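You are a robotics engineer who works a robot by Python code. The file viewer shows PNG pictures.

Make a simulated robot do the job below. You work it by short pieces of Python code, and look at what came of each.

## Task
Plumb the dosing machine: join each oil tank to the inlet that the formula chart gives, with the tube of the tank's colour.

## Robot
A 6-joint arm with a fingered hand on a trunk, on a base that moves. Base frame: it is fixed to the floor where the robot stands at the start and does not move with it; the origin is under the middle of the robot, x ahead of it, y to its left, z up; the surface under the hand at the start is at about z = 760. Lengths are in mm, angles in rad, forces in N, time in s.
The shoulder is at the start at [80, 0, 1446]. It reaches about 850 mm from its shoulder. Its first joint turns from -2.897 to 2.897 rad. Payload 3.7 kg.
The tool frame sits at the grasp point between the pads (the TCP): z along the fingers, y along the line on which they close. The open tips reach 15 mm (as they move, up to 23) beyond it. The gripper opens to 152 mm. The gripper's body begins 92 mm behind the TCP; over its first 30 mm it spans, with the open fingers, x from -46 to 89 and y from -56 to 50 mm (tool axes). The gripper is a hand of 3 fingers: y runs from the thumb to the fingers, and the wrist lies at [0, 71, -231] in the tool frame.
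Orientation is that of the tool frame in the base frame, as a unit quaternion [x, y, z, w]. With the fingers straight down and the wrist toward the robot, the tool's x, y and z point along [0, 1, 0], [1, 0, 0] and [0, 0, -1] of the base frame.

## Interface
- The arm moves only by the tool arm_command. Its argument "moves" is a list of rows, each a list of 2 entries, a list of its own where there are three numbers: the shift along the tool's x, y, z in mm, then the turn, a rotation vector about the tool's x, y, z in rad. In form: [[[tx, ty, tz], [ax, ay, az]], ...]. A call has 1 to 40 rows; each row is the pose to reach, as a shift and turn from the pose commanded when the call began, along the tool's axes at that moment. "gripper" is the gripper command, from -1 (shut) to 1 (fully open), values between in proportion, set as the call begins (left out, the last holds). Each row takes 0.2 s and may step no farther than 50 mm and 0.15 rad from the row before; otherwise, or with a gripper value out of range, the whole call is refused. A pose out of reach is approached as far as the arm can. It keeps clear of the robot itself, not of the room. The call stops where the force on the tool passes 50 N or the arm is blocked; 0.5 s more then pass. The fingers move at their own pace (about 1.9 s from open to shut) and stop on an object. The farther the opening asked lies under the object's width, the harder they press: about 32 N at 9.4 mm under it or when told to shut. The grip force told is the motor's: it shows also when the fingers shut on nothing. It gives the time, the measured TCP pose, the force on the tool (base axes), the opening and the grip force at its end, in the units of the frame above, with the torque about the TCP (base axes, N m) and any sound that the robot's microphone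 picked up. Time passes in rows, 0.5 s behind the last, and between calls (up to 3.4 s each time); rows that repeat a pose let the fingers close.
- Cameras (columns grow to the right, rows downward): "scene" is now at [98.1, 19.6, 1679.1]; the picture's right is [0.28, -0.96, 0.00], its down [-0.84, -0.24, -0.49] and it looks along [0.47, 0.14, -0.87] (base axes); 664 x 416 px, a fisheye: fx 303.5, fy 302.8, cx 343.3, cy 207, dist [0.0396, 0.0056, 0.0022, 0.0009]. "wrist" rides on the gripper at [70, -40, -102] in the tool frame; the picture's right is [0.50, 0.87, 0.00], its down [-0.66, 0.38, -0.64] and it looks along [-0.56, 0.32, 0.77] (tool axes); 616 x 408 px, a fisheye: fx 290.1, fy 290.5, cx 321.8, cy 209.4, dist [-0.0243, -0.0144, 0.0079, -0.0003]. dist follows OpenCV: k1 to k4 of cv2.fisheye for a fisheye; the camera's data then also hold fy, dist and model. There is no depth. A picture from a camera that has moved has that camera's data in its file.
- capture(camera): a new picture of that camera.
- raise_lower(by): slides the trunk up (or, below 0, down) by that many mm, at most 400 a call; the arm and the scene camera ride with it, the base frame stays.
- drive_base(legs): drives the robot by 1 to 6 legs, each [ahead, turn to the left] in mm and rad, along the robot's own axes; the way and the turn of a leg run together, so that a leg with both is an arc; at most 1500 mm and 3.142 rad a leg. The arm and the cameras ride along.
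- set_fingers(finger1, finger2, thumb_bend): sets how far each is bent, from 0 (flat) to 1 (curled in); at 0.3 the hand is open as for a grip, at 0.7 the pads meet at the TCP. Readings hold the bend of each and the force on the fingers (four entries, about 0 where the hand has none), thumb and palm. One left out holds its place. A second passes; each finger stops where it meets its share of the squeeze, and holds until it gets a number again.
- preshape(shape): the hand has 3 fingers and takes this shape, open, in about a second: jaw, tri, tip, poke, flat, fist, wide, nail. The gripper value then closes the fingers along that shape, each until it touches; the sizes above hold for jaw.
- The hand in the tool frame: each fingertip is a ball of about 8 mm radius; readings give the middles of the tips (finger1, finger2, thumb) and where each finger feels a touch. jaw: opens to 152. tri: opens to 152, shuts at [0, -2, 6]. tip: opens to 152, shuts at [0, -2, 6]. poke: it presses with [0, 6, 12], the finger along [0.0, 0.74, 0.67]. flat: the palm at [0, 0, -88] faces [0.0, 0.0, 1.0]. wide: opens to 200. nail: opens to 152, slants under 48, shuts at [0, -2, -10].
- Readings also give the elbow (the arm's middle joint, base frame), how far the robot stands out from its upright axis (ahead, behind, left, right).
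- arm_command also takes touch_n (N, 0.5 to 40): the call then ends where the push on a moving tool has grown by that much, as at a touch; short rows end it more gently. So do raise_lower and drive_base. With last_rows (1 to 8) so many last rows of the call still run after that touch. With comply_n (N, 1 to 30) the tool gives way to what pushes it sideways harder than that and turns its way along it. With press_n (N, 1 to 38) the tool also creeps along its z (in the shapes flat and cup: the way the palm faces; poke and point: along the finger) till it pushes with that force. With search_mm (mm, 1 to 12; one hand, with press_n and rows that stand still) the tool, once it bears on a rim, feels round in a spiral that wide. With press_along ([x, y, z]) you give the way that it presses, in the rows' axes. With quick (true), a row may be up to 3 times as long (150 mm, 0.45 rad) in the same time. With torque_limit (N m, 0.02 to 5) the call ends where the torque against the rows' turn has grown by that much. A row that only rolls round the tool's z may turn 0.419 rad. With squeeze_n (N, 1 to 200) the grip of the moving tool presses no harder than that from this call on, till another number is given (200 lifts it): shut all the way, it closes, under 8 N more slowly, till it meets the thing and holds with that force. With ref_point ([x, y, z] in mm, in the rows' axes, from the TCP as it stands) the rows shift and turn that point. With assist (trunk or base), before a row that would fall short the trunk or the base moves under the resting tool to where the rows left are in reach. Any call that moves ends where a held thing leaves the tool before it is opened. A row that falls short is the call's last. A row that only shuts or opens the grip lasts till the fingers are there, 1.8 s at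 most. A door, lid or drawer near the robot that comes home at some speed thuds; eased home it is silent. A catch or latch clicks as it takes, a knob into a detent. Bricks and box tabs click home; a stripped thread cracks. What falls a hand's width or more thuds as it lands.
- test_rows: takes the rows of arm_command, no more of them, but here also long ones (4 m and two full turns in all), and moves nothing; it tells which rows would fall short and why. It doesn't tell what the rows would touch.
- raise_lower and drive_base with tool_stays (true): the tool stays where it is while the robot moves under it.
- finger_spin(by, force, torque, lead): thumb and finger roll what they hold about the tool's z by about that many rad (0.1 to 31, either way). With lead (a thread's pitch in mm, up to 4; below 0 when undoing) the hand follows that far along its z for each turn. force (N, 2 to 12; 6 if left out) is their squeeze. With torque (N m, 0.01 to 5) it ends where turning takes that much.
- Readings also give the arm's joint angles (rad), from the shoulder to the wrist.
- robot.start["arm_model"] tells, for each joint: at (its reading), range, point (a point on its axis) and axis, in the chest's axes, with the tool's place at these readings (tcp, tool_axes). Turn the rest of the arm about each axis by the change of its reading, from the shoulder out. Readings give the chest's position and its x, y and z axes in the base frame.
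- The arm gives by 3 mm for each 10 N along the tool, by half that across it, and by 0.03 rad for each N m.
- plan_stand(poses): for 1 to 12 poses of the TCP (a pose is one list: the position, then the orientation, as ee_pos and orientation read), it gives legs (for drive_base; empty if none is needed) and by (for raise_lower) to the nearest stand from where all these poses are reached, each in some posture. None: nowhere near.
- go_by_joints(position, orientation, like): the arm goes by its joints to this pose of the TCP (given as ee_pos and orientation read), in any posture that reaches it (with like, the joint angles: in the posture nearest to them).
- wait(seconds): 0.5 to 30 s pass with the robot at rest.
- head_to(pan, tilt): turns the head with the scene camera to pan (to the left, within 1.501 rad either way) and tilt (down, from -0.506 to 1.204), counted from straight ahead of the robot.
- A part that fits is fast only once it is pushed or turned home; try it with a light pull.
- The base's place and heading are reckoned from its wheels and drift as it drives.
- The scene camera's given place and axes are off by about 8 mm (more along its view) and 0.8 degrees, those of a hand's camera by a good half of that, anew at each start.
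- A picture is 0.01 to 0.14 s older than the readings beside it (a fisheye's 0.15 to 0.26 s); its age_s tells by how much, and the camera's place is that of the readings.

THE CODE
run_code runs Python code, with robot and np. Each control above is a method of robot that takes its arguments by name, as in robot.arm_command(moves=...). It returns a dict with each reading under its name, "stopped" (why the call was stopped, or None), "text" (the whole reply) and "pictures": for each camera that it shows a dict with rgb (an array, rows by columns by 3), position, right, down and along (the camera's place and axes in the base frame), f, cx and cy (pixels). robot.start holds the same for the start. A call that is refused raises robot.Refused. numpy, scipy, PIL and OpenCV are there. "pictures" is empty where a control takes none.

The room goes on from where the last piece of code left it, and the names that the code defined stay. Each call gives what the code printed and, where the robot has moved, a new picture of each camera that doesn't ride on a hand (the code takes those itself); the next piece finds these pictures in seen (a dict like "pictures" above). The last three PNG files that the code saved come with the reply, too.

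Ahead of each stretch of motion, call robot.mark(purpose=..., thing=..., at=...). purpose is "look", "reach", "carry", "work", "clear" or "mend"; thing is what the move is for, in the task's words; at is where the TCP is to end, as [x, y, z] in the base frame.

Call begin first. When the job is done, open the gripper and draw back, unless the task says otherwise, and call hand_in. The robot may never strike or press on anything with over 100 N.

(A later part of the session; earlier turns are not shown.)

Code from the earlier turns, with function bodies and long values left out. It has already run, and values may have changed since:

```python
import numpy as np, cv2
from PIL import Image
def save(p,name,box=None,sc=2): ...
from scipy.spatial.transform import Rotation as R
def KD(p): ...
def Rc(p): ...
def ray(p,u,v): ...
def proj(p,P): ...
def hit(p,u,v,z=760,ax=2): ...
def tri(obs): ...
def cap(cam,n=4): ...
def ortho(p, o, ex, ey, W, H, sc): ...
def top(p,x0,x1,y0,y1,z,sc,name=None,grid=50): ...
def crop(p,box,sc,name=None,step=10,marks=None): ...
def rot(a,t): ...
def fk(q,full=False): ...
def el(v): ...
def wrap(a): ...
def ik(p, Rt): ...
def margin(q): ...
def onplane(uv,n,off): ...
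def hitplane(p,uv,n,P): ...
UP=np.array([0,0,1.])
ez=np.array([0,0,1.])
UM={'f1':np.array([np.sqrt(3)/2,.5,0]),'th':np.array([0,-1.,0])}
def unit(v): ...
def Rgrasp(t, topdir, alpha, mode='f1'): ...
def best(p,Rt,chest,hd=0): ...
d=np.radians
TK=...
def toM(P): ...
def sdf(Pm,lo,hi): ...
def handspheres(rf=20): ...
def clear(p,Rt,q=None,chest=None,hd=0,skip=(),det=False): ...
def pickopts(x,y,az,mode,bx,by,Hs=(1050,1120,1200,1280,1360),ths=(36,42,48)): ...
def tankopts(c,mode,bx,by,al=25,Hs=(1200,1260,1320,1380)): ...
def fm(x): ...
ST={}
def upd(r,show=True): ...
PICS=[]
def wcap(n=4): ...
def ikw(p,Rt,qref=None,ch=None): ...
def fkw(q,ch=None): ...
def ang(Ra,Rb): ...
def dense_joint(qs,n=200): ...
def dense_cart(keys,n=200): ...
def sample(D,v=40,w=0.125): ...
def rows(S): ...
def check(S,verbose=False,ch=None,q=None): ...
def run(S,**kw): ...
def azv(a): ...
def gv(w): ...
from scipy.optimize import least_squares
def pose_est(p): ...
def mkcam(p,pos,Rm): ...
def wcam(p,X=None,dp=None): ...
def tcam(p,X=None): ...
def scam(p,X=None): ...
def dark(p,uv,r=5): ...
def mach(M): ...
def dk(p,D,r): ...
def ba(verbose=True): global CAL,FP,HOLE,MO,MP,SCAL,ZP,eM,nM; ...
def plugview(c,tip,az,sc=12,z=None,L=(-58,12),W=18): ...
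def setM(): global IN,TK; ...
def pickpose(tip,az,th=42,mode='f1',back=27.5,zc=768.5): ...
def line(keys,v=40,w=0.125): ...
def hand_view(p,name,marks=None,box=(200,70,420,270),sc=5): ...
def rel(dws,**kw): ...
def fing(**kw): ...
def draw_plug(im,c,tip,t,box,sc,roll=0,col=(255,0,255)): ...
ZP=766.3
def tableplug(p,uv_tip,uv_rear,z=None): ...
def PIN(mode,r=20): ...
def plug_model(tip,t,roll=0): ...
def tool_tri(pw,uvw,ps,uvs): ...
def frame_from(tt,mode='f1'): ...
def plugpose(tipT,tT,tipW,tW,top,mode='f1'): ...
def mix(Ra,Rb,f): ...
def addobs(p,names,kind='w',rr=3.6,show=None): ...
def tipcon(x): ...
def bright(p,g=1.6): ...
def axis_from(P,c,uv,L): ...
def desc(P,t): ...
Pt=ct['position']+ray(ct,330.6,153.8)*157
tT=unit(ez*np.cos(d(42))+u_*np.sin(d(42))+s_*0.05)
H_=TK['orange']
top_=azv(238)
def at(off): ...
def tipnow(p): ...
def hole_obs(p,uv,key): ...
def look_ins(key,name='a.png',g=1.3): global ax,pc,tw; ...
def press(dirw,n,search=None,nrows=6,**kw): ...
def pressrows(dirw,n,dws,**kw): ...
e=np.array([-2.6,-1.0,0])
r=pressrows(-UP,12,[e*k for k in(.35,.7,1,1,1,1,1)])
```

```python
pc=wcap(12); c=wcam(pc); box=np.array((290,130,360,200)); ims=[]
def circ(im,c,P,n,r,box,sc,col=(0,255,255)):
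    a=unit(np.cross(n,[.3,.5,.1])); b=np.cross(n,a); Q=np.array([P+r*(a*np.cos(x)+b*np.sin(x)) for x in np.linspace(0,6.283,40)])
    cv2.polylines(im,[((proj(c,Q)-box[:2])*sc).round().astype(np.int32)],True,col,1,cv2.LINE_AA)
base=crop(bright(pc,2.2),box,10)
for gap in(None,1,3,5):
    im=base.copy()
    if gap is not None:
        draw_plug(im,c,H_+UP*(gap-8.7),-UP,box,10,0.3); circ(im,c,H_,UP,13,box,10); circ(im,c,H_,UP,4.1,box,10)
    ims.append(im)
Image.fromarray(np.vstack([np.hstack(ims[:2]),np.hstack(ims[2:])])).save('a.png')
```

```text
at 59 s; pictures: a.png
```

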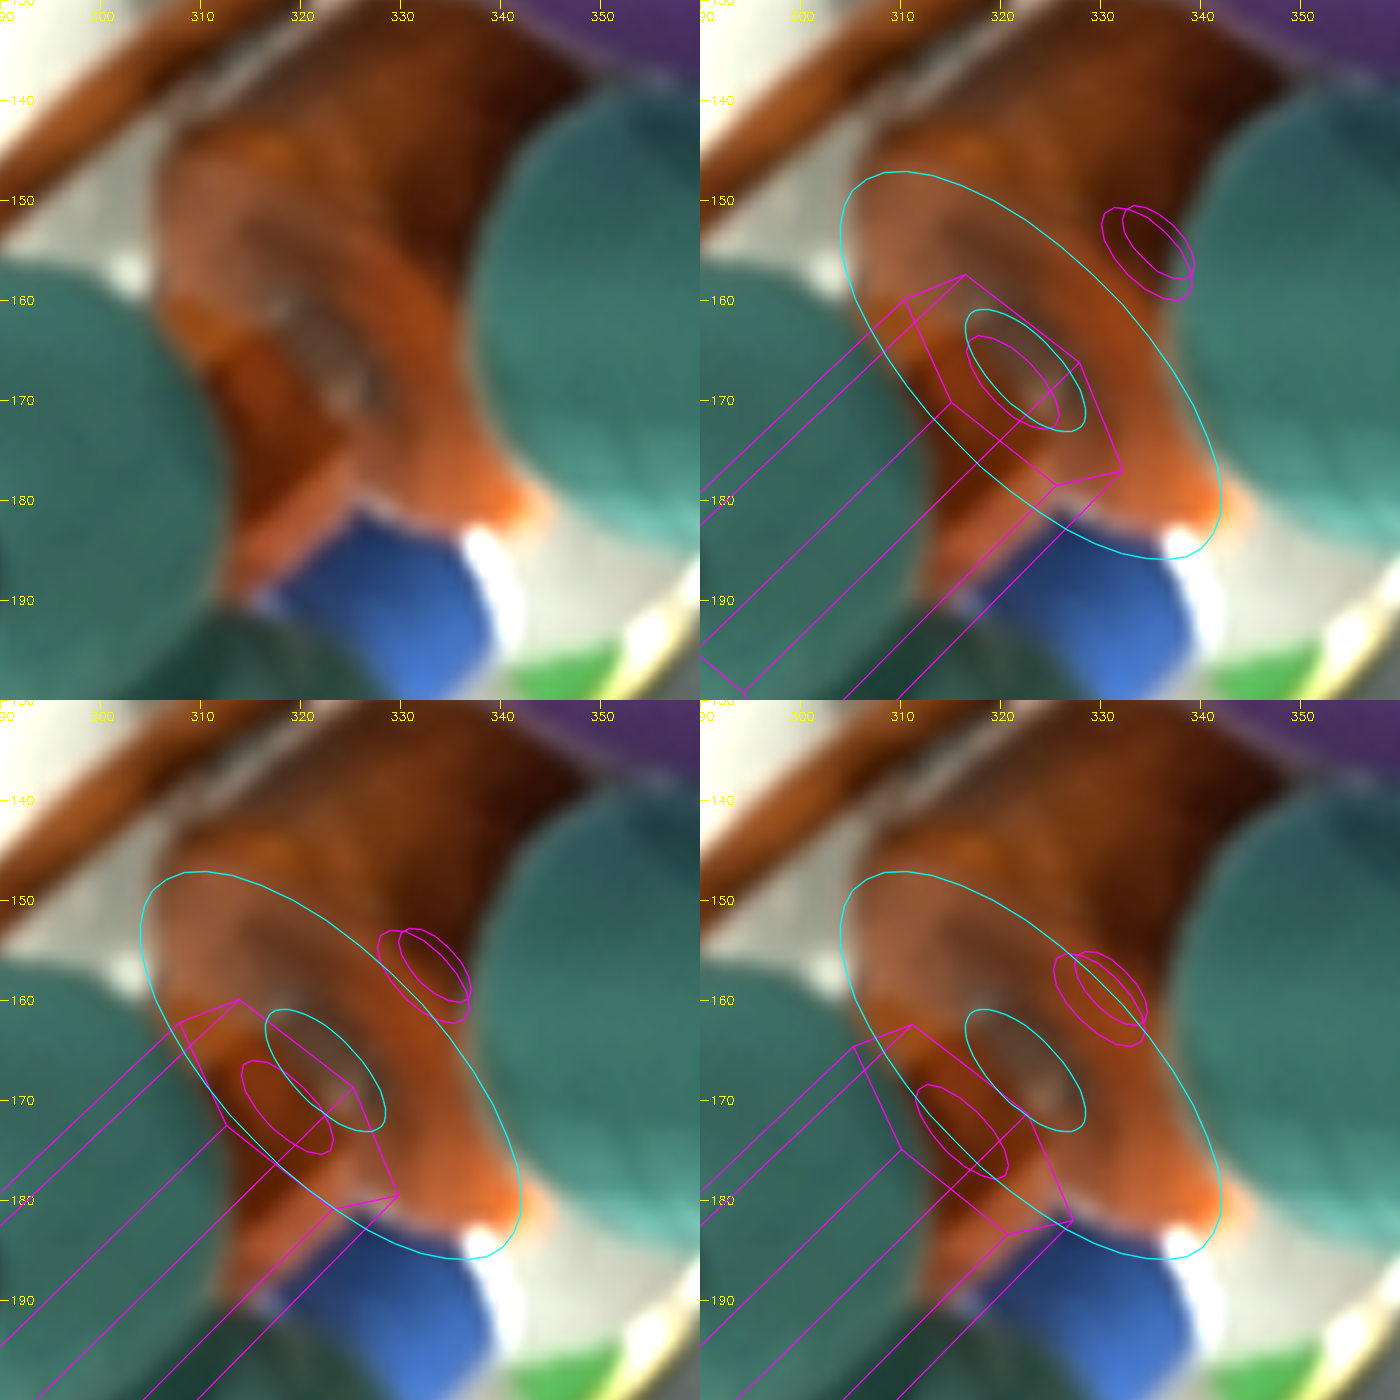

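```python
rel([[0,0,1.5],[0,0,3]])
fing(finger2=0.63,thumb_bend=0.63)
mid=PIN('f1',12.5)
Rt=Rgrasp(-UP,top_,d(42),'f1'); p=H_+UP*39.5-Rt@mid; print(p-ST['p'])
S=line([(ST['p']+[0,0,9],ST['R']),(p,Rt)],v=7,w=0.05); check(S); run(S)
pc=wcap(); psx=cap('scene',4); c=wcam(pc)
box=np.array((240,90,400,230)); im=crop(bright(pc,1.6),box,7); draw_plug(im,c,H_+UP*(4.3-8.7),-UP,box,7,0.3); Image.fromarray(np.hstack([crop(bright(pc,1.6),box,7)[:,:],im])[:,200:-200]).save('a.png')
crop(psx,(415,150,475,240),10,'b.png',5)
```

```text
t 59.6 stop: None p [710.6, 47.7, 893.5] F [0.0, -0.7, 8.6] w 13.3 gf 17.9 bend [0.62, 0.67, 0.68] ff [0.0, 17.1, 0.0, 0.0, 18.3, 0.0]
    {'touch': [None, [-9.8, 2.0, 9.4], [-5.7, -7.8, 11.8]], "joints allow a turn about the tool's z of": [0.175, -1.396]}
t 60.7 stop: None p [708.1, 48.9, 888.8] F [-0.8, -0.3, 0.2] w 24.0 gf 0.0 bend [0.62, 0.63, 0.63] ff [0.1, 0.1, 0.1, 0.0, 0.0, 0.0]
    {'mean force': [0.07, -0.49, 2.0]}
   tips [[20.0, 11.9, 5.8], [-19.1, 10.9, 6.9], [-0.3, -22.3, 5.9]]
[ 3.767  4.689 23.417]
rows 6 margin 0.24 clear 13.6 dq 0.04 q end [ 0.535  0.461  0.     1.314  0.975 -1.003  2.762]
t 62.2 stop: None p [713.7, 52.3, 912.0] F [0.1, -0.8, -0.1] w 24.2 gf 0.1 bend [0.62, 0.63, 0.63] ff [0.0, 0.0, 0.1, 0.1, 0.1, 0.0]
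    {"joints allow a turn about the tool's z of": [0.175, -1.396]}
at 62 s; pictures: scene, a.png, b.png
```

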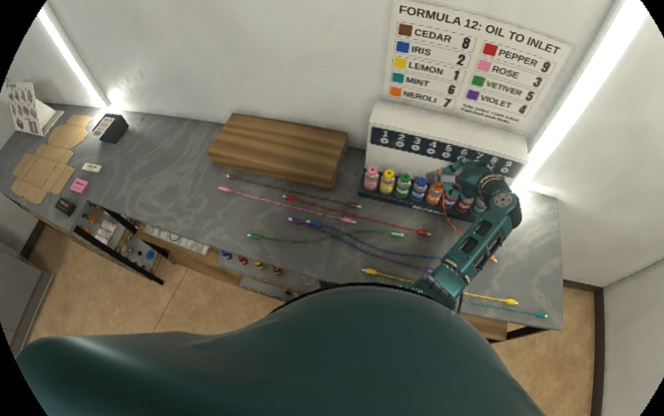

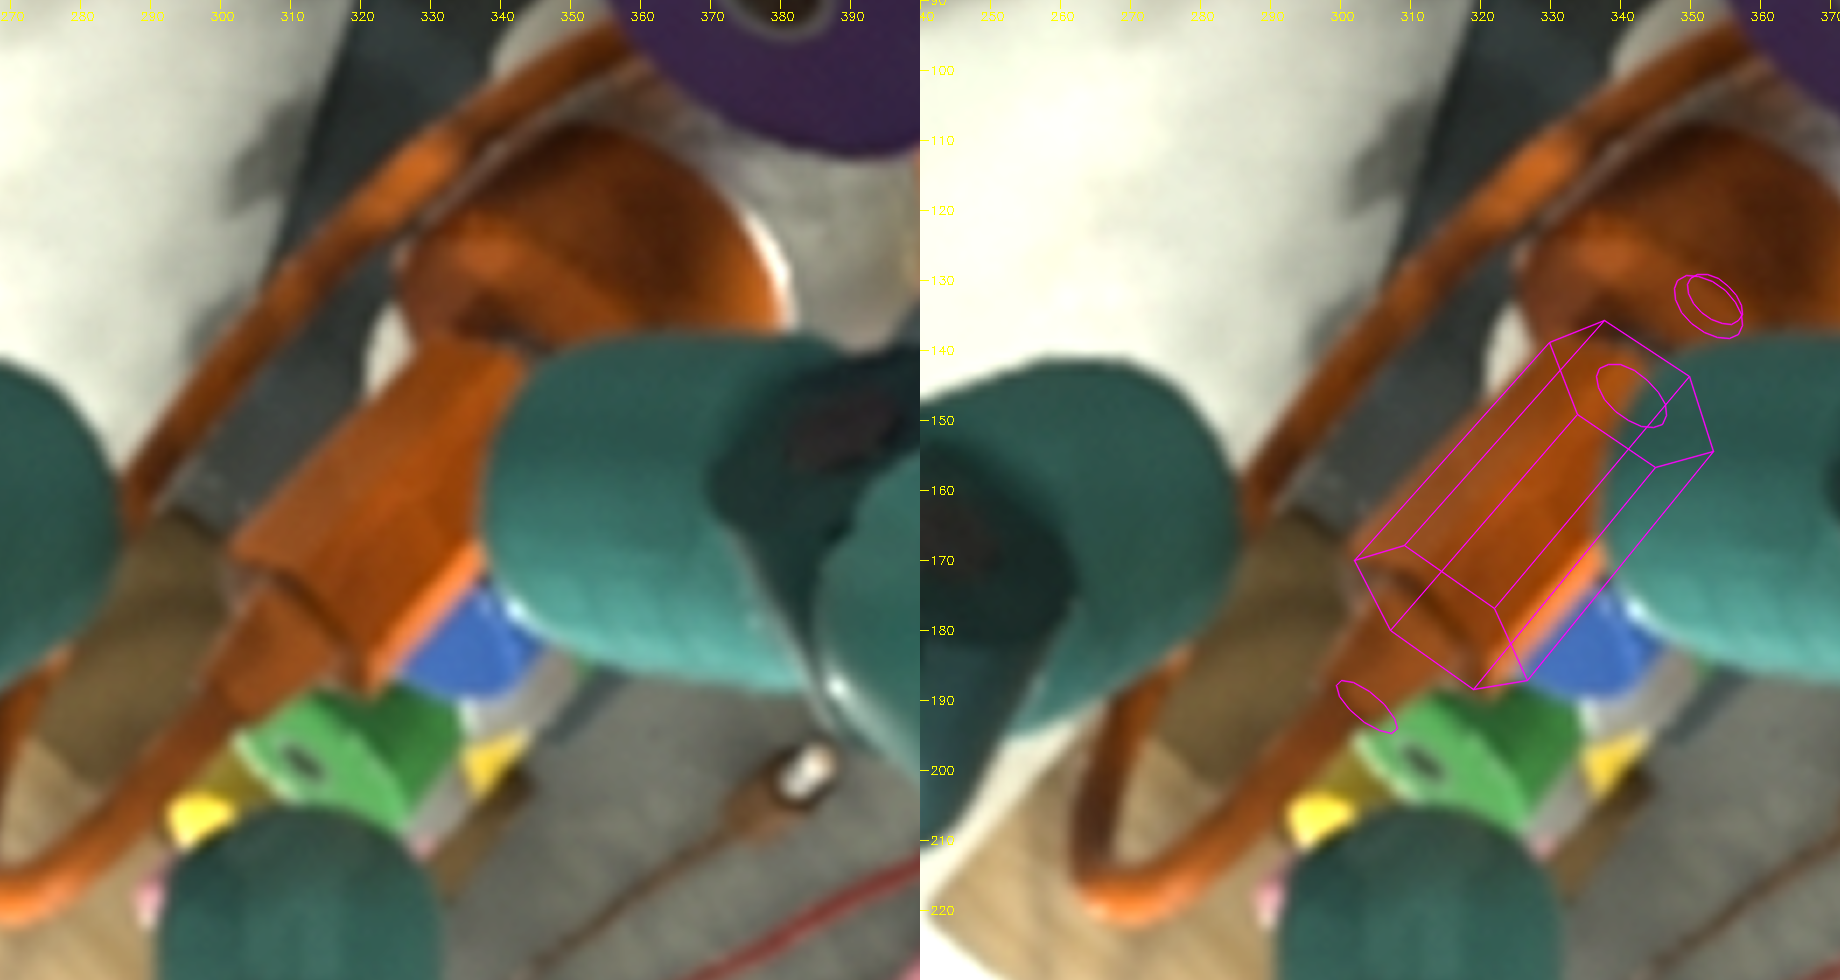

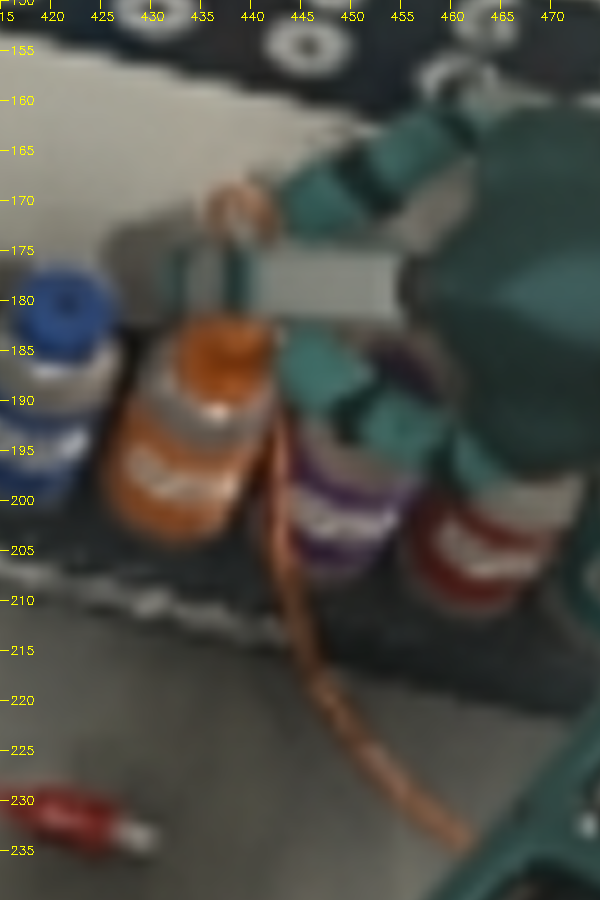

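```python
fing(finger2=0.72,thumb_bend=0.72)
p_before=ST['p'].copy()
r=press(-UP,22,None,12); print(ST['p']-p_before, r['torque'])
pc=wcap(8); c=wcam(pc)
box=np.array((270,120,370,220)); im=crop(bright(pc,2),box,8); im2=draw_plug(im.copy(),c,H_+UP*(0-8.7),-UP,box,8,0.3); Image.fromarray(np.hstack([im,im2])).save('a.png')
print([l for l in r['text'].split('\n') if 'sound' in l or 'click' in l])
```

```text
t 63.1 stop: None p [713.4, 52.4, 912.4] F [-0.6, -0.3, 2.3] w 12.8 gf 0.1 bend [0.62, 0.69, 0.7] ff [0.1, 0.0, 0.1, 0.1, 0.0, 0.0]
    {'mean force': [0.0, 0.14, 0.65]}
   tips [[20.0, 11.9, 5.8], [-9.2, 5.2, 5.4], [-0.1, -6.8, 6.3]]
t 65.7 stop: None p [713.6, 53.3, 904.8] F [-3.3, 3.1, 22.7] w 11.8 gf 8.4 bend [0.62, 0.7, 0.7] ff [0.1, 13.7, 0.0, 0.1, 4.0, 0.0]
    {'mean force': [-1.31, 1.75, 16.85], 'touch': [None, [-3.4, 7.3, 12.4], [3.9, -2.8, 9.3]], "joints allow a turn about the tool's z of": [0.175, -1.222], 'heard': 'snap'}
[ 0.2  0.9 -7.6] [0.19, -0.02, 0.02]
[]
at 66 s; pictures: scene, a.png
```

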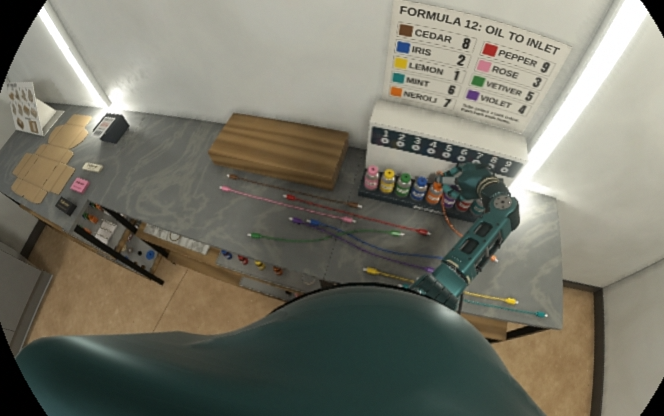

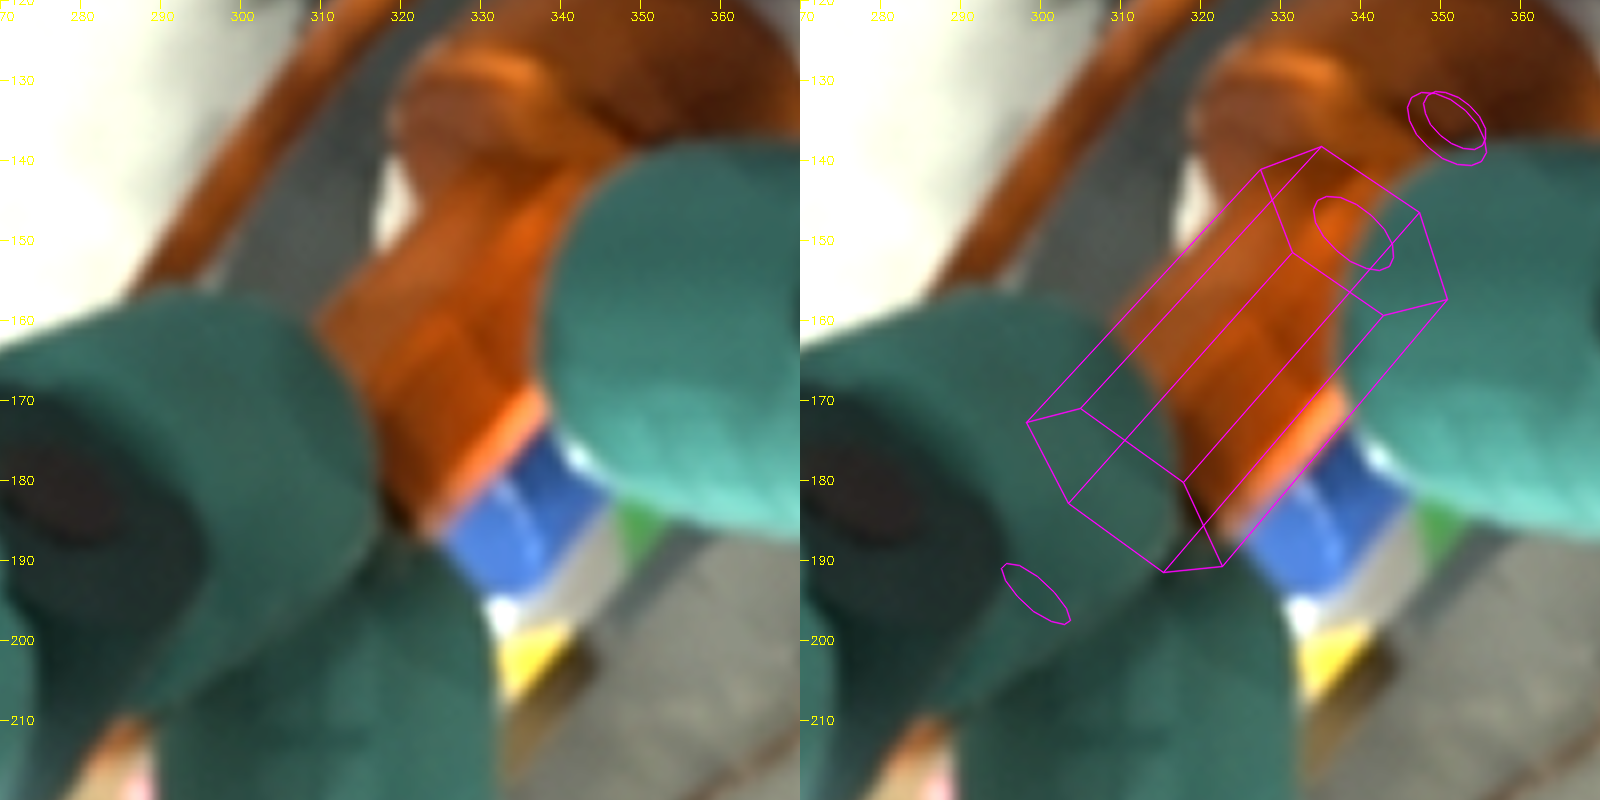

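```python
r=rel([[0,0,k] for k in(8,15,20)])
S=line([(H_+UP*17-Rt@PIN('f1',16),Rt)],v=8,w=0.05)
fing(finger2=0.63,thumb_bend=0.63)
S=line([(H_+UP*17-Rt@PIN('f1',16),Rt)],v=8,w=0.05); check(S); run(S)
fing(finger2=0.75,thumb_bend=0.75)
pa=wcap(); z0=ST['p'].copy()
r=rel([[0,0,k] for k in(1.5,3,4.5,4.5,4.5)]); print(ST['p']-z0)
pc=wcap(8); c=wcam(pc)
box=np.array((270,120,370,220)); im=crop(bright(pc,2),box,8); im2=draw_plug(im.copy(),c,H_+UP*(0-8.7),-UP,box,8,0.3); Image.fromarray(np.hstack([crop(bright(pa,2),box,8),im2])).save('a.png')
```

```text
t 67.4 stop: None p [714.2, 55.2, 910.6] F [-1.1, -1.3, -1.7] w 12.3 gf 0.1 bend [0.62, 0.7, 0.7] ff [0.0, 0.1, 0.0, 0.0, 0.0, 0.0]
    {"joints allow a turn about the tool's z of": [0.175, -1.396]}
t 69.2 stop: None p [714.3, 55.1, 910.5] F [-0.1, 0.4, -0.8] w 24.0 gf 0.1 bend [0.62, 0.63, 0.63] ff [0.0, 0.1, 0.1, 0.1, 0.0, 0.0]
    {'mean force': [-0.18, -0.35, -0.3]}
   tips [[20.0, 11.9, 5.8], [-18.5, 11.0, 5.8], [0.1, -22.0, 5.9]]
rows 5 margin 0.25 clear 9.9 dq 0.02 q end [ 0.541  0.456  0.     1.232  1.027 -0.962  2.67 ]
t 70.5 stop: None p [710.7, 53.5, 888.0] F [0.4, -0.6, 0.0] w 24.0 gf 0.1 bend [0.62, 0.63, 0.63] ff [0.0, 0.1, 0.0, 0.1, 0.0, 0.1]
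    {"joints allow a turn about the tool's z of": [0.175, -1.222]}
t 71.6 stop: None p [712.7, 49.2, 889.9] F [7.0, -4.4, 2.5] w 11.9 gf 19.2 bend [0.62, 0.63, 0.7] ff [0.0, 16.0, 0.1, 0.0, 23.1, 0.1]
    {'mean force': [2.96, -2.41, 1.92], 'touch': [None, [-14.5, 6.3, 6.9], [-2.9, -3.6, 7.2]]}
   tips [[20.0, 11.9, 5.8], [-17.0, 10.1, 8.1], [0.3, -6.3, 5.7]]
t 72.7 stop: None p [713.7, 48.4, 890.7] F [6.5, -2.6, -4.7] w 12.4 gf 19.8 bend [0.62, 0.63, 0.7] ff [0.1, 16.3, 0.0, 0.1, 22.6, 0.0]
    {'mean force': [5.84, -3.0, -4.73], 'touch': [None, [-13.5, 5.8, 6.2], [-2.8, -3.3, 7.5]], "joints allow a turn about the tool's z of": [0.175, -1.222]}
[ 1.  -0.8  0.8]
at 73 s; pictures: scene, a.png
```

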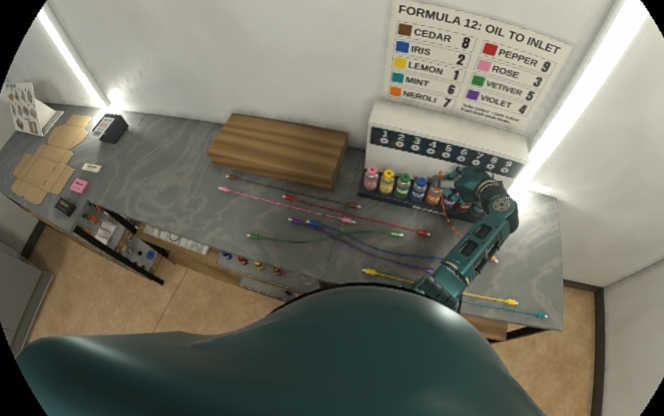

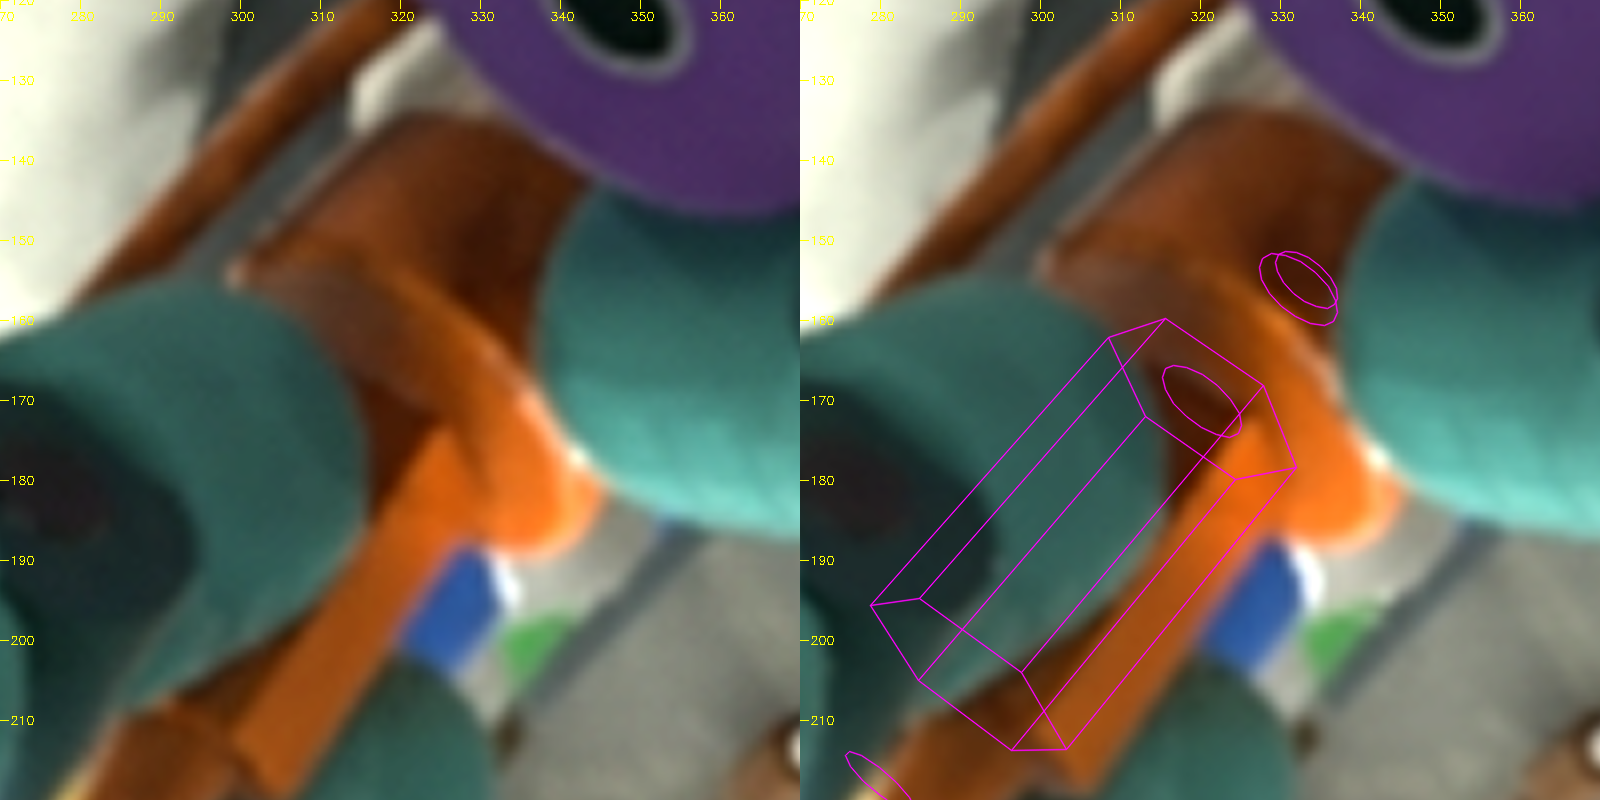

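```python
robot.mark(purpose='clear',thing='orange plug in the NEROLI tank',at=(ST['p']+[-45,-45,70]).round().tolist())
fing(finger2=0.61,thumb_bend=0.61)
S=line([(ST['p']+[-2,-3,22],ST['R']),(ST['p']+[-40,-35,65],ST['R'])],v=25); check(S); run(S)
psx=cap('scene',6); pc=wcap()
def feas(x,y,az,mode,ths=(55,48),Hs=(1330,1250,1170)):
    for th in ths:
        p,Rt=pickpose(np.array([x,y]),az,th,mode,30,770.3)
        if clear(p,Rt)<5: continue
        for H in Hs:
            ch=ST['ch']*[1,1,0]+[0,0,H]; q=ikw(p,Rt,None,ch)
            if q is not None and margin(q)>0.06 and clear(p,Rt,q,ch,ST['hd'])>5: return th,H,q
    return None
for x in(450,520,590):
    for y in(-200,0,200,400,550):
        s=''
        for az in range(60,301,15):
            a=feas(x,y,az,'th'); b=feas(x,y,az,'f1')
            s+=f' {az}:'+(('T' if a[0]==55 else 't') if a else '.')+((('F' if b[0]==55 else 'f')+('+' if b[2][6]>0 else '-')) if b else '..')
        print(x,str(y).rjust(4),s)
top(scam(psx),380,800,-450,750,767,1.4,'a.png')
```

```text
t 73.7 stop: None p [709.7, 50.8, 893.1] F [1.1, 0.5, 0.5] w 27.6 gf 0.0 bend [0.62, 0.61, 0.61] ff [0.0, 0.0, 0.1, 0.1, 0.0, 0.0]
    {'mean force': [1.75, -1.14, -1.54]}
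   tips [[20.0, 11.9, 5.8], [-22.6, 13.7, 7.1], [0.4, -26.4, 5.3]]
rows 6 margin 0.14 clear 22.6 dq 0.06 q end [ 0.659  0.433  0.     1.541  0.966 -1.219  2.866]
t 75.4 stop: None p [670.9, 15.3, 956.2] F [0.3, 0.1, 0.2] w 27.5 gf 0.1 bend [0.62, 0.61, 0.61] ff [0.0, 0.0, 0.0, 0.0, 0.1, 0.1]
    {"joints allow a turn about the tool's z of": [0.0, -1.571]}
450 -200  60:... 75:... 90:... 105:... 120:... 135:... 150:... 165:.f- 180:.F- 195:... 210:.F- 225:.F+ 240:TF+ 255:TF+ 270:TF+ 285:TF+ 300:TF+
450    0  60:... 75:... 90:... 105:... 120:... 135:... 150:.F- 165:.F- 180:.F- 195:.F- 210:.F- 225:.F+ 240:.F+ 255:.F+ 270:tF+ 285:TF+ 300:TF+
450  200  60:T.. 75:t.. 90:... 105:... 120:... 135:... 150:.f- 165:.f- 180:.f- 195:.f- 210:.f- 225:.F- 240:.F- 255:.F- 270:.F+ 285:.F+ 300:.F+
450  400  60:TF- 75:TF- 90:T.. 105:T.. 120:tF- 135:... 150:... 165:... 180:... 195:... 210:... 225:.f- 240:.f- 255:.F- 270:.F- 285:.f- 300:.F+
450  550  60:TF+ 75:TF+ 90:TF- 105:TF- 120:T.. 135:t.. 150:... 165:... 180:... 195:... 210:... 225:... 240:... 255:... 270:... 285:... 300:...
520 -200  60:... 75:... 90:... 105:... 120:... 135:... 150:... 165:... 180:... 195:... 210:... 225:.F+ 240:tF+ 255:TF+ 270:TF+ 285:TF+ 300:TF+
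520    0  60:.F- 75:... 90:... 105:... 120:... 135:... 150:... 165:... 180:.f- 195:.f- 210:.F- 225:.F- 240:.F+ 255:.F+ 270:TF+ 285:TF+ 300:TF+
520  200  60:T.. 75:T.. 90:... 105:... 120:... 135:... 150:... 165:... 180:... 195:... 210:.f- 225:.F- 240:.F- 255:.F- 270:.F+ 285:.F+ 300:TF+
520  400  60:TF- 75:TF- 90:TF- 105:Tf- 120:... 135:... 150:... 165:... 180:... 195:... 210:... 225:... 240:... 255:.f- 270:.f- 285:... 300:.F+
520  550  60:TF+ 75:TF- 90:TF- 105:TF- 120:t.. 135:... 150:... 165:... 180:... 195:... 210:... 225:... 240:... 255:... 270:... 285:... 300:...
590 -200  60:... 75:... 90:... 105:... 120:... 135:... 150:... 165:... 180:... 195:... 210:... 225:... 240:.F+ 255:.F+ 270:TF+ 285:TF+ 300:TF+
590    0  60:T.. 75:... 90:... 105:... 120:... 135:... 150:... 165:... 180:... 195:... 210:... 225:... 240:... 255:.f+ 270:TF+ 285:TF+ 300:TF+
590  200  60:TF- 75:TF- 90:... 105:... 120:... 135:... 150:... 165:... 180:... 195:... 210:... 225:... 240:... 255:... 270:.F+ 285:.F+ 300:TF+
590  400  60:TF- 75:TF- 90:T.. 105:... 120:... 135:... 150:... 165:... 180:... 195:... 210:... 225:... 240:... 255:... 270:... 285:... 300:.F+
590  550  60:TF- 75:TF- 90:T.. 105:... 120:... 135:... 150:... 165:... 180:... 195:... 210:... 225:... 240:... 255:... 270:... 285:... 300:...
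at 75 s; pictures: scene, a.png
```

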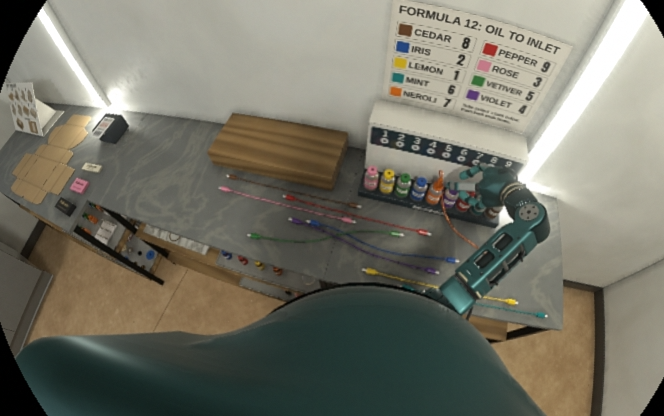

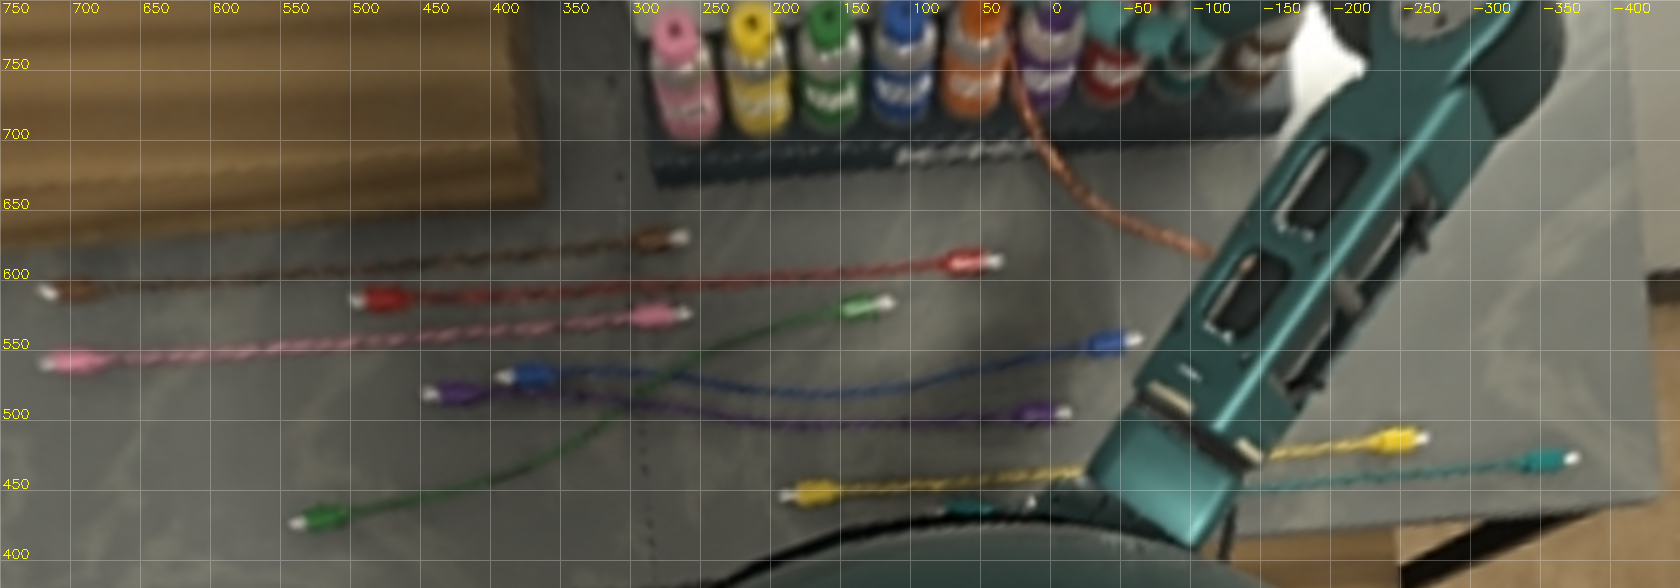

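```python
def upd(r,show=True):
    ST['r']=r; ST['p']=np.array(r['ee_pos'],float); ST['R']=R.from_quat(r['orientation']).as_matrix(); ST['q']=np.array(r['joint angles'],float)
    ST['ch']=np.array(r['chest position'],float); a=np.array(r['chest axes'],float); ST['hd']=np.arctan2(a[0][1],a[0][0]); ST['tips']=np.array(r['fingertips'],float)
    if show:
        ff=r['finger forces']; s=f"p{r['ee_pos']} F{r['wrist_force']} ff{[ff[0],ff[1],ff[4]]}"
        if r['stopped']: s+=' STOP '+r['stopped'][8:70]
        for k in('heard','the tool went since the first touch'):
            if k in r: s+=f' {k[:9].upper()} {r[k]}'
        print(s)
    return r
def fing(**kw):
    r=upd(robot.set_fingers(**kw)); return r
FN={'f1':('finger1',('finger2','thumb_bend')),'th':('thumb_bend',('finger1','finger2'))}
def pinch(mode,b,topb=None):
    kw={k:b for k in FN[mode][1]}
    if topb is not None: kw[FN[mode][0]]=topb
    return fing(**kw)
# finger mask at 24 mm opening
pm_=[p for p in PICS if abs(p['tp'][2]-780.7)<0.2][0]; g=pm_['rgb'].astype(float); 
m=((g[...,1]-g[...,0])>6)&((g[...,2]-g[...,0])>3); m[:135]=0; m[:,:205]|=(np.arange(408)[:,None]>165)
FM=cv2.dilate(cv2.morphologyEx(m.astype(np.uint8),cv2.MORPH_OPEN,np.ones((3,3))),np.ones((5,5)))>0
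def plug_polys(c,tip,t,a):
    b=np.cross(t,a)
    def ring(s,r,n): k=np.arange(n)[:,None]*2*np.pi/n; return tip+t*s+r*(a*np.cos(k)+b*np.sin(k))
    return [cv2.convexHull(proj(c,np.vstack(x)).astype(np.float32))[:,0] for x in([ring(-8.7,7.5,6),ring(-33,7.5,6)],[ring(-33,4.2,10),ring(-41.5,2.8,10)],[ring(-41.5,2.3,10),ring(-50,2.3,10)])]
def sd_poly(P,X):
    e=np.roll(P,-1,0)-P; n=np.stack([e[:,1],-e[:,0]],1); n/=np.linalg.norm(n,axis=1)[:,None]+1e-9
    if ((P.mean(0)-P)*n).sum()>0: n=-n
    return (X@n.T-(P*n).sum(1)).max(1)
def chroma(p): g=cv2.GaussianBlur(p['rgb'].astype(np.float32),(0,0),0.6)+6; return g/g.sum(2,keepdims=True)
def fit_table(p,tip,az,name='a.png',mask=None,z=None):
    c=wcam(p); ch=chroma(p); z=z or ZP; mask=FM if mask is None else mask
    t=azv(az); uv=proj(c,np.r_[tip[:2],z+3]-t*20); ys,xs=np.mgrid[0:408,0:616]
    roi=(np.hypot(xs-uv[0],ys-uv[1])<60)&~mask; bg=np.median(ch[roi],0)
    near=(np.hypot(xs-uv[0],ys-uv[1])<9)&~mask; C=ch[near]; dist=np.linalg.norm(C-bg,axis=1); fg=np.median(C[dist>=np.percentile(dist,40)],0)
    v=fg-bg; a=((ch-bg)@v)/(v@v); off=np.linalg.norm(ch-bg-a[...,None]*v,axis=2)/np.linalg.norm(v); m=np.clip(a*1.25-0.1,0,1)*(off<0.6)
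    X=np.stack([xs[roi],ys[roi]],1).astype(float); M=m[roi]
    def f(x,s):
        t=azv(x[2]); sd=np.min([sd_poly(P,X) for P in plug_polys(c,np.r_[x[:2],z],t,np.cross(UP,t))],0); return (1/(1+np.exp(np.clip(sd/s,-30,30)))-M)*(sd<14)
    x=np.r_[tip[:2],az]
    for s in(2.5,0.8): x=least_squares(f,x,args=(s,),diff_step=None,x_scale=[1,1,2],jac=lambda x,s:np.stack([(f(x+e,s)-f(x-e,s))/(2*e.sum()) for e in np.diag([.15,.15,.3])],1)).x
    tp=np.r_[x[:2],z]; t=azv(x[2]); uv=proj(c,tp-t*20); box=np.array([uv[0]-70,uv[1]-55,uv[0]+70,uv[1]+55]).round()
    im=crop(bright(p,1.2),box,4,None,20)
    for P in plug_polys(c,tp,t,np.cross(UP,t)): cv2.polylines(im,[((P-box[:2])*4).round().astype(np.int32)],True,(255,0,255),1)
    cv2.drawMarker(im,tuple(((proj(c,tp)-box[:2])*4).round().astype(int).tolist()),(255,0,0),0,8); Image.fromarray(im).save(name)
    print('plug',tp.round(1),'az',round(x[2],1),'moved',(tp-tip)[:2].round(1)); return tp,x[2]
print(fit_table(pm_,np.array([680.5,-313,ZP]),-80))
LOS=unit([-0.50,0.33,0.80])
def hoverpose(tip,az,th,mode,h=19):
    p,Rt=pickpose(tip,az,th,mode,30,769.8); l=Rt@LOS; return p+l*h/l[2],Rt
def jmove(keys,v=40,w=0.13):
    qs=[ST['q']]
    for k in keys:
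        if len(k)==7: qs.append(np.array(k))
        else: qs.append(ikw(k[0],k[1],qs[-1]))
    return sample(dense_joint(qs),v,w)
tipG,azG=FP['miR'].copy(),-85.5; mode='f1'; TH=55
ph,Rh=hoverpose(tipG,azG,TH,mode); print(ph,ikw(ph,Rh),ikw(ph-[0,0,20],Rh))
```

```text
plug [ 679.8 -312.2  766.5] az -83.0 moved [-0.7  0.8]
(array([ 679.778, -312.234,  766.454]), np.float64(-82.99890403077526))
[ 485.357 -328.271  800.72 ] [ 0.952  0.278  0.     1.235  0.299 -0.765  1.222] [ 0.952  0.295  0.     1.132  0.329 -0.683  1.182]
at 75 s; pictures: a.png
```

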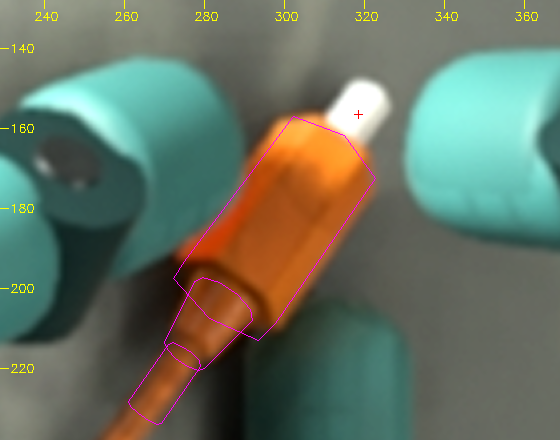

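```python
def goto_pick(name,tip,az,mode,th=55,via=(),lift=45):
    global tipG,azG,TH,MODE,pc
    TH=th; MODE=mode; ph,Rh=hoverpose(tip,az,th,mode)
    qe=ikw(ph,Rh); q2=ikw(ph+[0,0,lift],Rh,qe)
    S=jmove(list(via)+[q2,qe])
    if not check(S): check(S,True); return
    robot.mark(purpose='reach',thing=name,at=pickpose(tip,az,th,mode,30,769.8)[0].round().tolist())
    run(S,gripper=gv(24)); pc=wcap(); tipG,azG=fit_table(pc,tip,az)
goto_pick('mint tube, right plug',FP['miR'],-85.5,'f1')
```

```text
rows 17 margin 0.19 clear 33.2 dq 0.13 q end [ 0.952  0.278  0.     1.235  0.299 -0.765  1.222]
p[482.9, -326.0, 801.1] F[0.4, -0.6, 0.8] ff[0.1, 0.0, 0.1]
plug [ 473.6 -370.5  766.5] az -85.0 moved [-0.2  2.5]
at 79 s; pictures: scene, a.png
```

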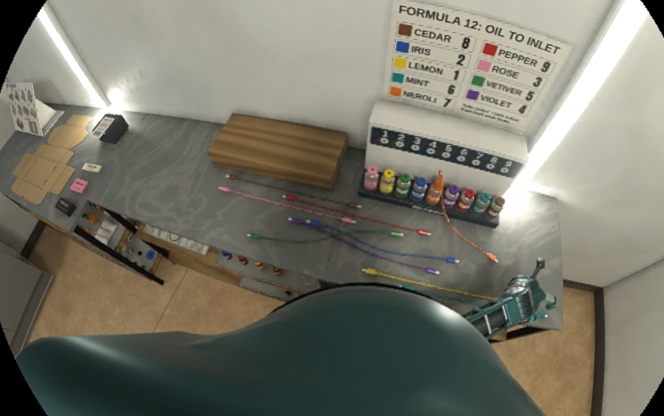

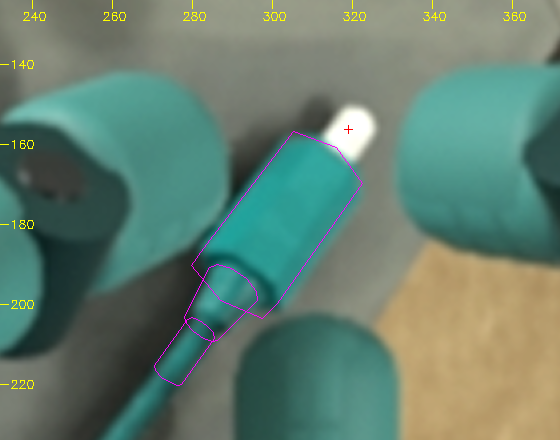

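```python
def track(targets,pe=None):
    # rows from world poses, corrected by the averaged pose estimate
    t,Rt=pose_est(pe or pc); return [[(Rt.T@(p-t)).round(2).tolist(),R.from_matrix(Rt.T@Rr).as_rotvec().round(5).tolist()] for p,Rr in targets]
def grab(carry,dest,back=30,lift=30):
    global pc,psx
    tip=tipG+azv(azG)*1.0; p,Rt=pickpose(tip,azG,TH,MODE,back,769.5); t0,R0_=pose_est(pc)
    T=[(t0+(p+[0,0,8]-t0)*k,mix(R0_,Rt,k)) for k in(.3,.6,.85,1)]+[(p+[0,0,z],Rt) for z in(5,2.5,1,0,-1,-2,-3,-4)]
    r=upd(robot.arm_command(moves=track(T),touch_n=2)); print('down err',(ST['p']-p).round(1),r.get('touch'))
    pinch(MODE,0.77,0.62)
    robot.mark(purpose='carry',thing=carry,at=np.round(dest).tolist())
    rel([[0,0,lift*k] for k in(.17,.45,.8,1)]); print('tips',ST['tips'].tolist(),ST['r'].get('touch'))
    inhand()
def inhand(marks=None):
    global pc,psx
    pc=wcap(); psx=cap('scene',6); u,v=proj(scam(psx),ST['p']+ST['R']@np.array([0,0,20.])); u,v=int(u),int(v)
    bx=(265,125,355,215) if MODE=='f1' else (268,125,358,215)
    Image.fromarray(np.hstack([crop(bright(pc,1.2),bx,7),crop(psx,(u-15,v-15,u+15,v+15),21,None,5)])).save('a.png')
grab('mint tube to the MINT tank',TK['mint']+[0,0,25])
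```

```text
p[474.1, -343.2, 781.1] F[-0.3, 0.1, 1.1] ff[0.1, 0.0, 1.1] STOP in row 12: the force on the tool changed by as much as was ask
down err [ 3.  -1.2 -0.3] [None, None, [-5.0, -20.7, 15.7]]
p[474.1, -343.2, 780.9] F[-0.1, 0.6, 1.2] ff[0.0, 14.8, 13.5]
p[473.0, -344.0, 811.7] F[-0.3, 0.1, 1.3] ff[0.1, 14.4, 12.9]
tips [[21.5, 12.3, 5.3], [-10.9, 6.4, 5.1], [0.3, -11.9, 6.4]] [None, [-10.9, 0.9, 10.9], [-4.1, -9.0, 7.8]]
at 85 s; pictures: scene, a.png
```

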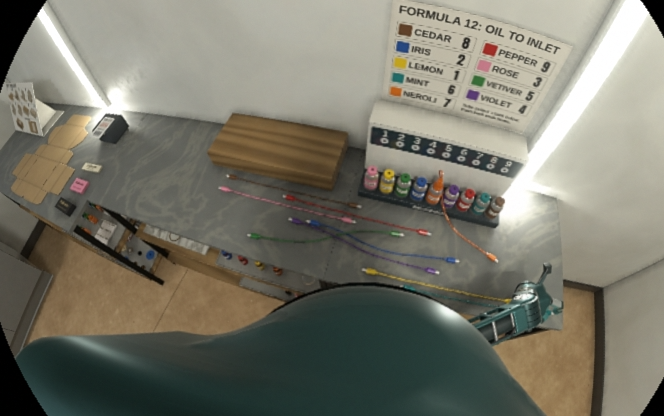

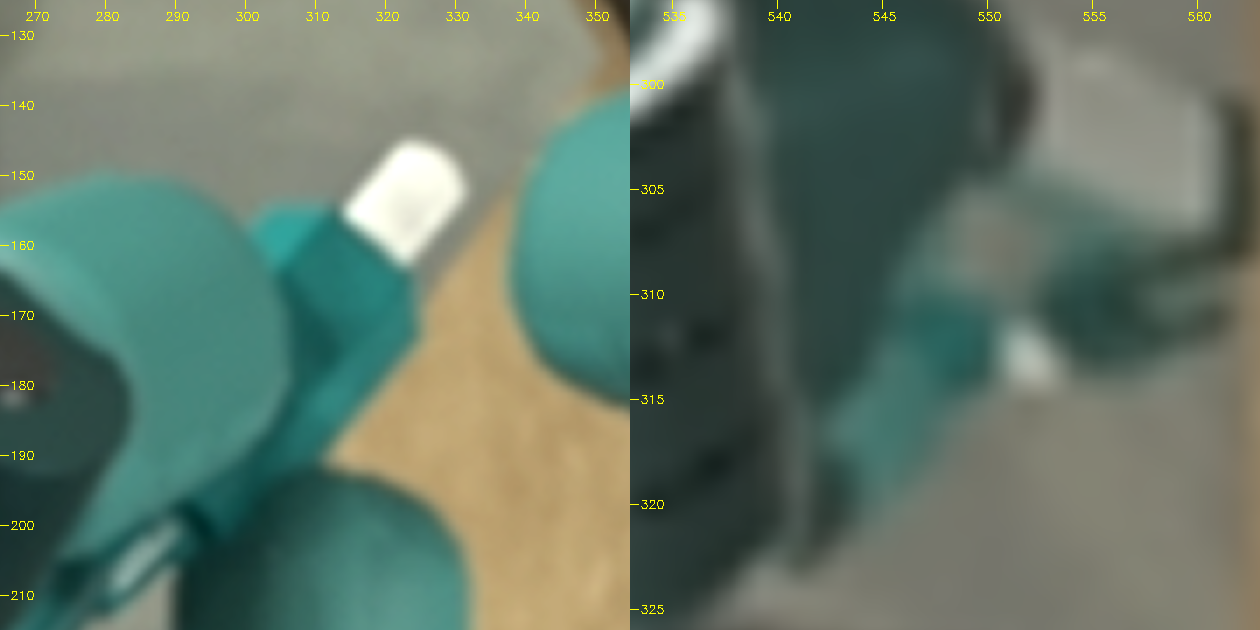

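```python
def estimate(uvw,uvs=None,uvr=None,L=None,show=True):
    global Pt,tT
    u=UM[MODE]; s=np.cross(ez,u); ct=tcam(pc); dd=ray(ct,*uvw); o=ct['position']
    idx=[1,2] if MODE=='f1' else [0,1]; mid=ST['tips'][idx].mean(0)
    Ls=((mid@s)-o@s)/(dd@s); msg=f'L plane {Ls:.1f}'; Lf=Ls
    if uvs is not None:
        P,e=tool_tri(pc,uvw,psx,uvs); Lt=np.linalg.norm(P-o); msg+=f' L tri {Lt:.1f} res {np.ravel(e)}'; Lf=0.75*Lt+0.25*Ls
    if L is not None: Lf=L
    Pt=o+dd*Lf
    if uvr is not None:
        t1=axis_from(Pt,ct,uvr,41.5); Q=hitplane(ct,uvr,s,mid); t2=unit(Pt-Q); tT=unit(t1+t2)
        msg+=f' a {np.degrees(np.arctan2(t1@u,t1[2])):.0f}/{np.degrees(np.arctan2(t2@u,t2[2])):.0f} side {np.degrees(np.arcsin(t1@s)):.0f}/{np.degrees(np.arcsin(t2@s)):.0f}'
    w=unit(u-tT*(u@tT)); print(msg,'| u,s,z',np.round([Pt@u,Pt@s,Pt[2]],1),'alpha',round(np.degrees(np.arctan2(tT@u,tT[2])),1),'ahead',round((Pt-mid)@tT,1),'out',round((mid-Pt)@w,1))
    if show:
        box=np.array((265,125,355,215)); Image.fromarray(draw_plug(crop(bright(pc,1.2),box,6),ct,Pt,tT,box,6)).save('a.png')
estimate((324.3,152.3),(552,313.3),(276.5,209))
R1=ST['R'].copy()
for az in(200,215,230,238):
    p4,R4=plugpose(Pt,tT,TK['mint']+[0,0,30],-UP,azv(az)); print(az,ikw(p4,R4),ikw(p4-[0,0,40],R4),round(clear(p4-[0,0,40],R4),1))
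```

```text
L plane 154.3 L tri 157.8 res [-1.8  1.4  0.4 -0. ] a 39/38 side 1/2 | u,s,z [ 7.3  1.4 34.1] alpha 38.5 ahead 30.4 out 7.3
200 [ 0.605  0.411  0.     1.523  0.278 -0.79  -2.811] [ 0.605  0.392  0.     1.401  0.325 -0.656 -2.874] 28.7
215 [ 0.692  0.516  0.     1.344 -2.451  0.881 -0.111] [ 0.692  0.504  0.     1.212 -2.363  0.774 -0.242] 25.1
230 [ 0.745  0.674  0.     1.053  0.979 -1.023  2.657] [ 0.745  0.684  0.     0.882  1.072 -0.939  2.491] 19.9
238 [ 0.76   0.793  0.     0.819  1.095 -1.097  2.454] [ 0.76   0.846  0.     0.556  1.204 -1.01   2.233] 17.0
at 85 s; pictures: a.png
```

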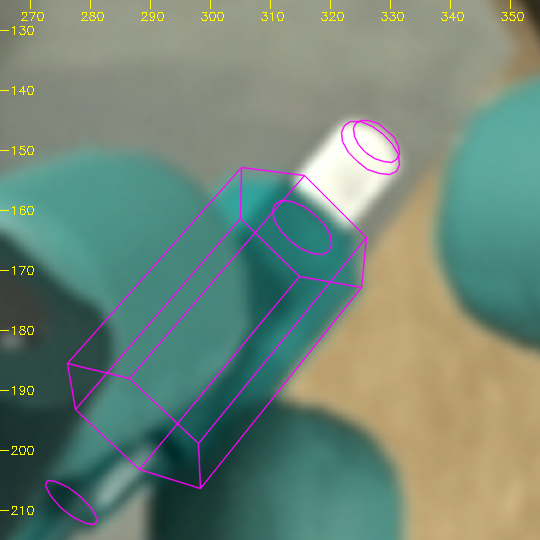

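```python
LEAN=228; p4,R4=plugpose(Pt,tT,TK['mint']+[0,0,30],-UP,azv(LEAN))
K=[(np.array([472,-350,950.]),mix(R1,R4,.08)),(np.array([476,-352,1100.]),mix(R1,R4,.22)),(np.array([490,-350,1175.]),mix(R1,R4,.33)),(np.array([560,-335,1175.]),mix(R1,R4,.33))]
S=line(K,v=26,w=0.1)
if check(S):
    run(S); pc=wcap(); psx=cap('scene',3)
    Image.fromarray(np.hstack([crop(pc,(0,100,400,408),1.8,None,40),crop(psx,(420,166,620,351),3,None,20)[:554]])).save('a.png')
else: check(S,True)
```

```text
rows 19 margin 0.03 clear 56.4 dq 0.1 q end [ 0.968  1.063  0.     1.454  0.474 -1.854  2.048]
p[562.2, -333.4, 1175.7] F[0.0, -0.1, -0.2] ff[0.0, 13.1, 12.2]
at 91 s; pictures: scene, a.png
```

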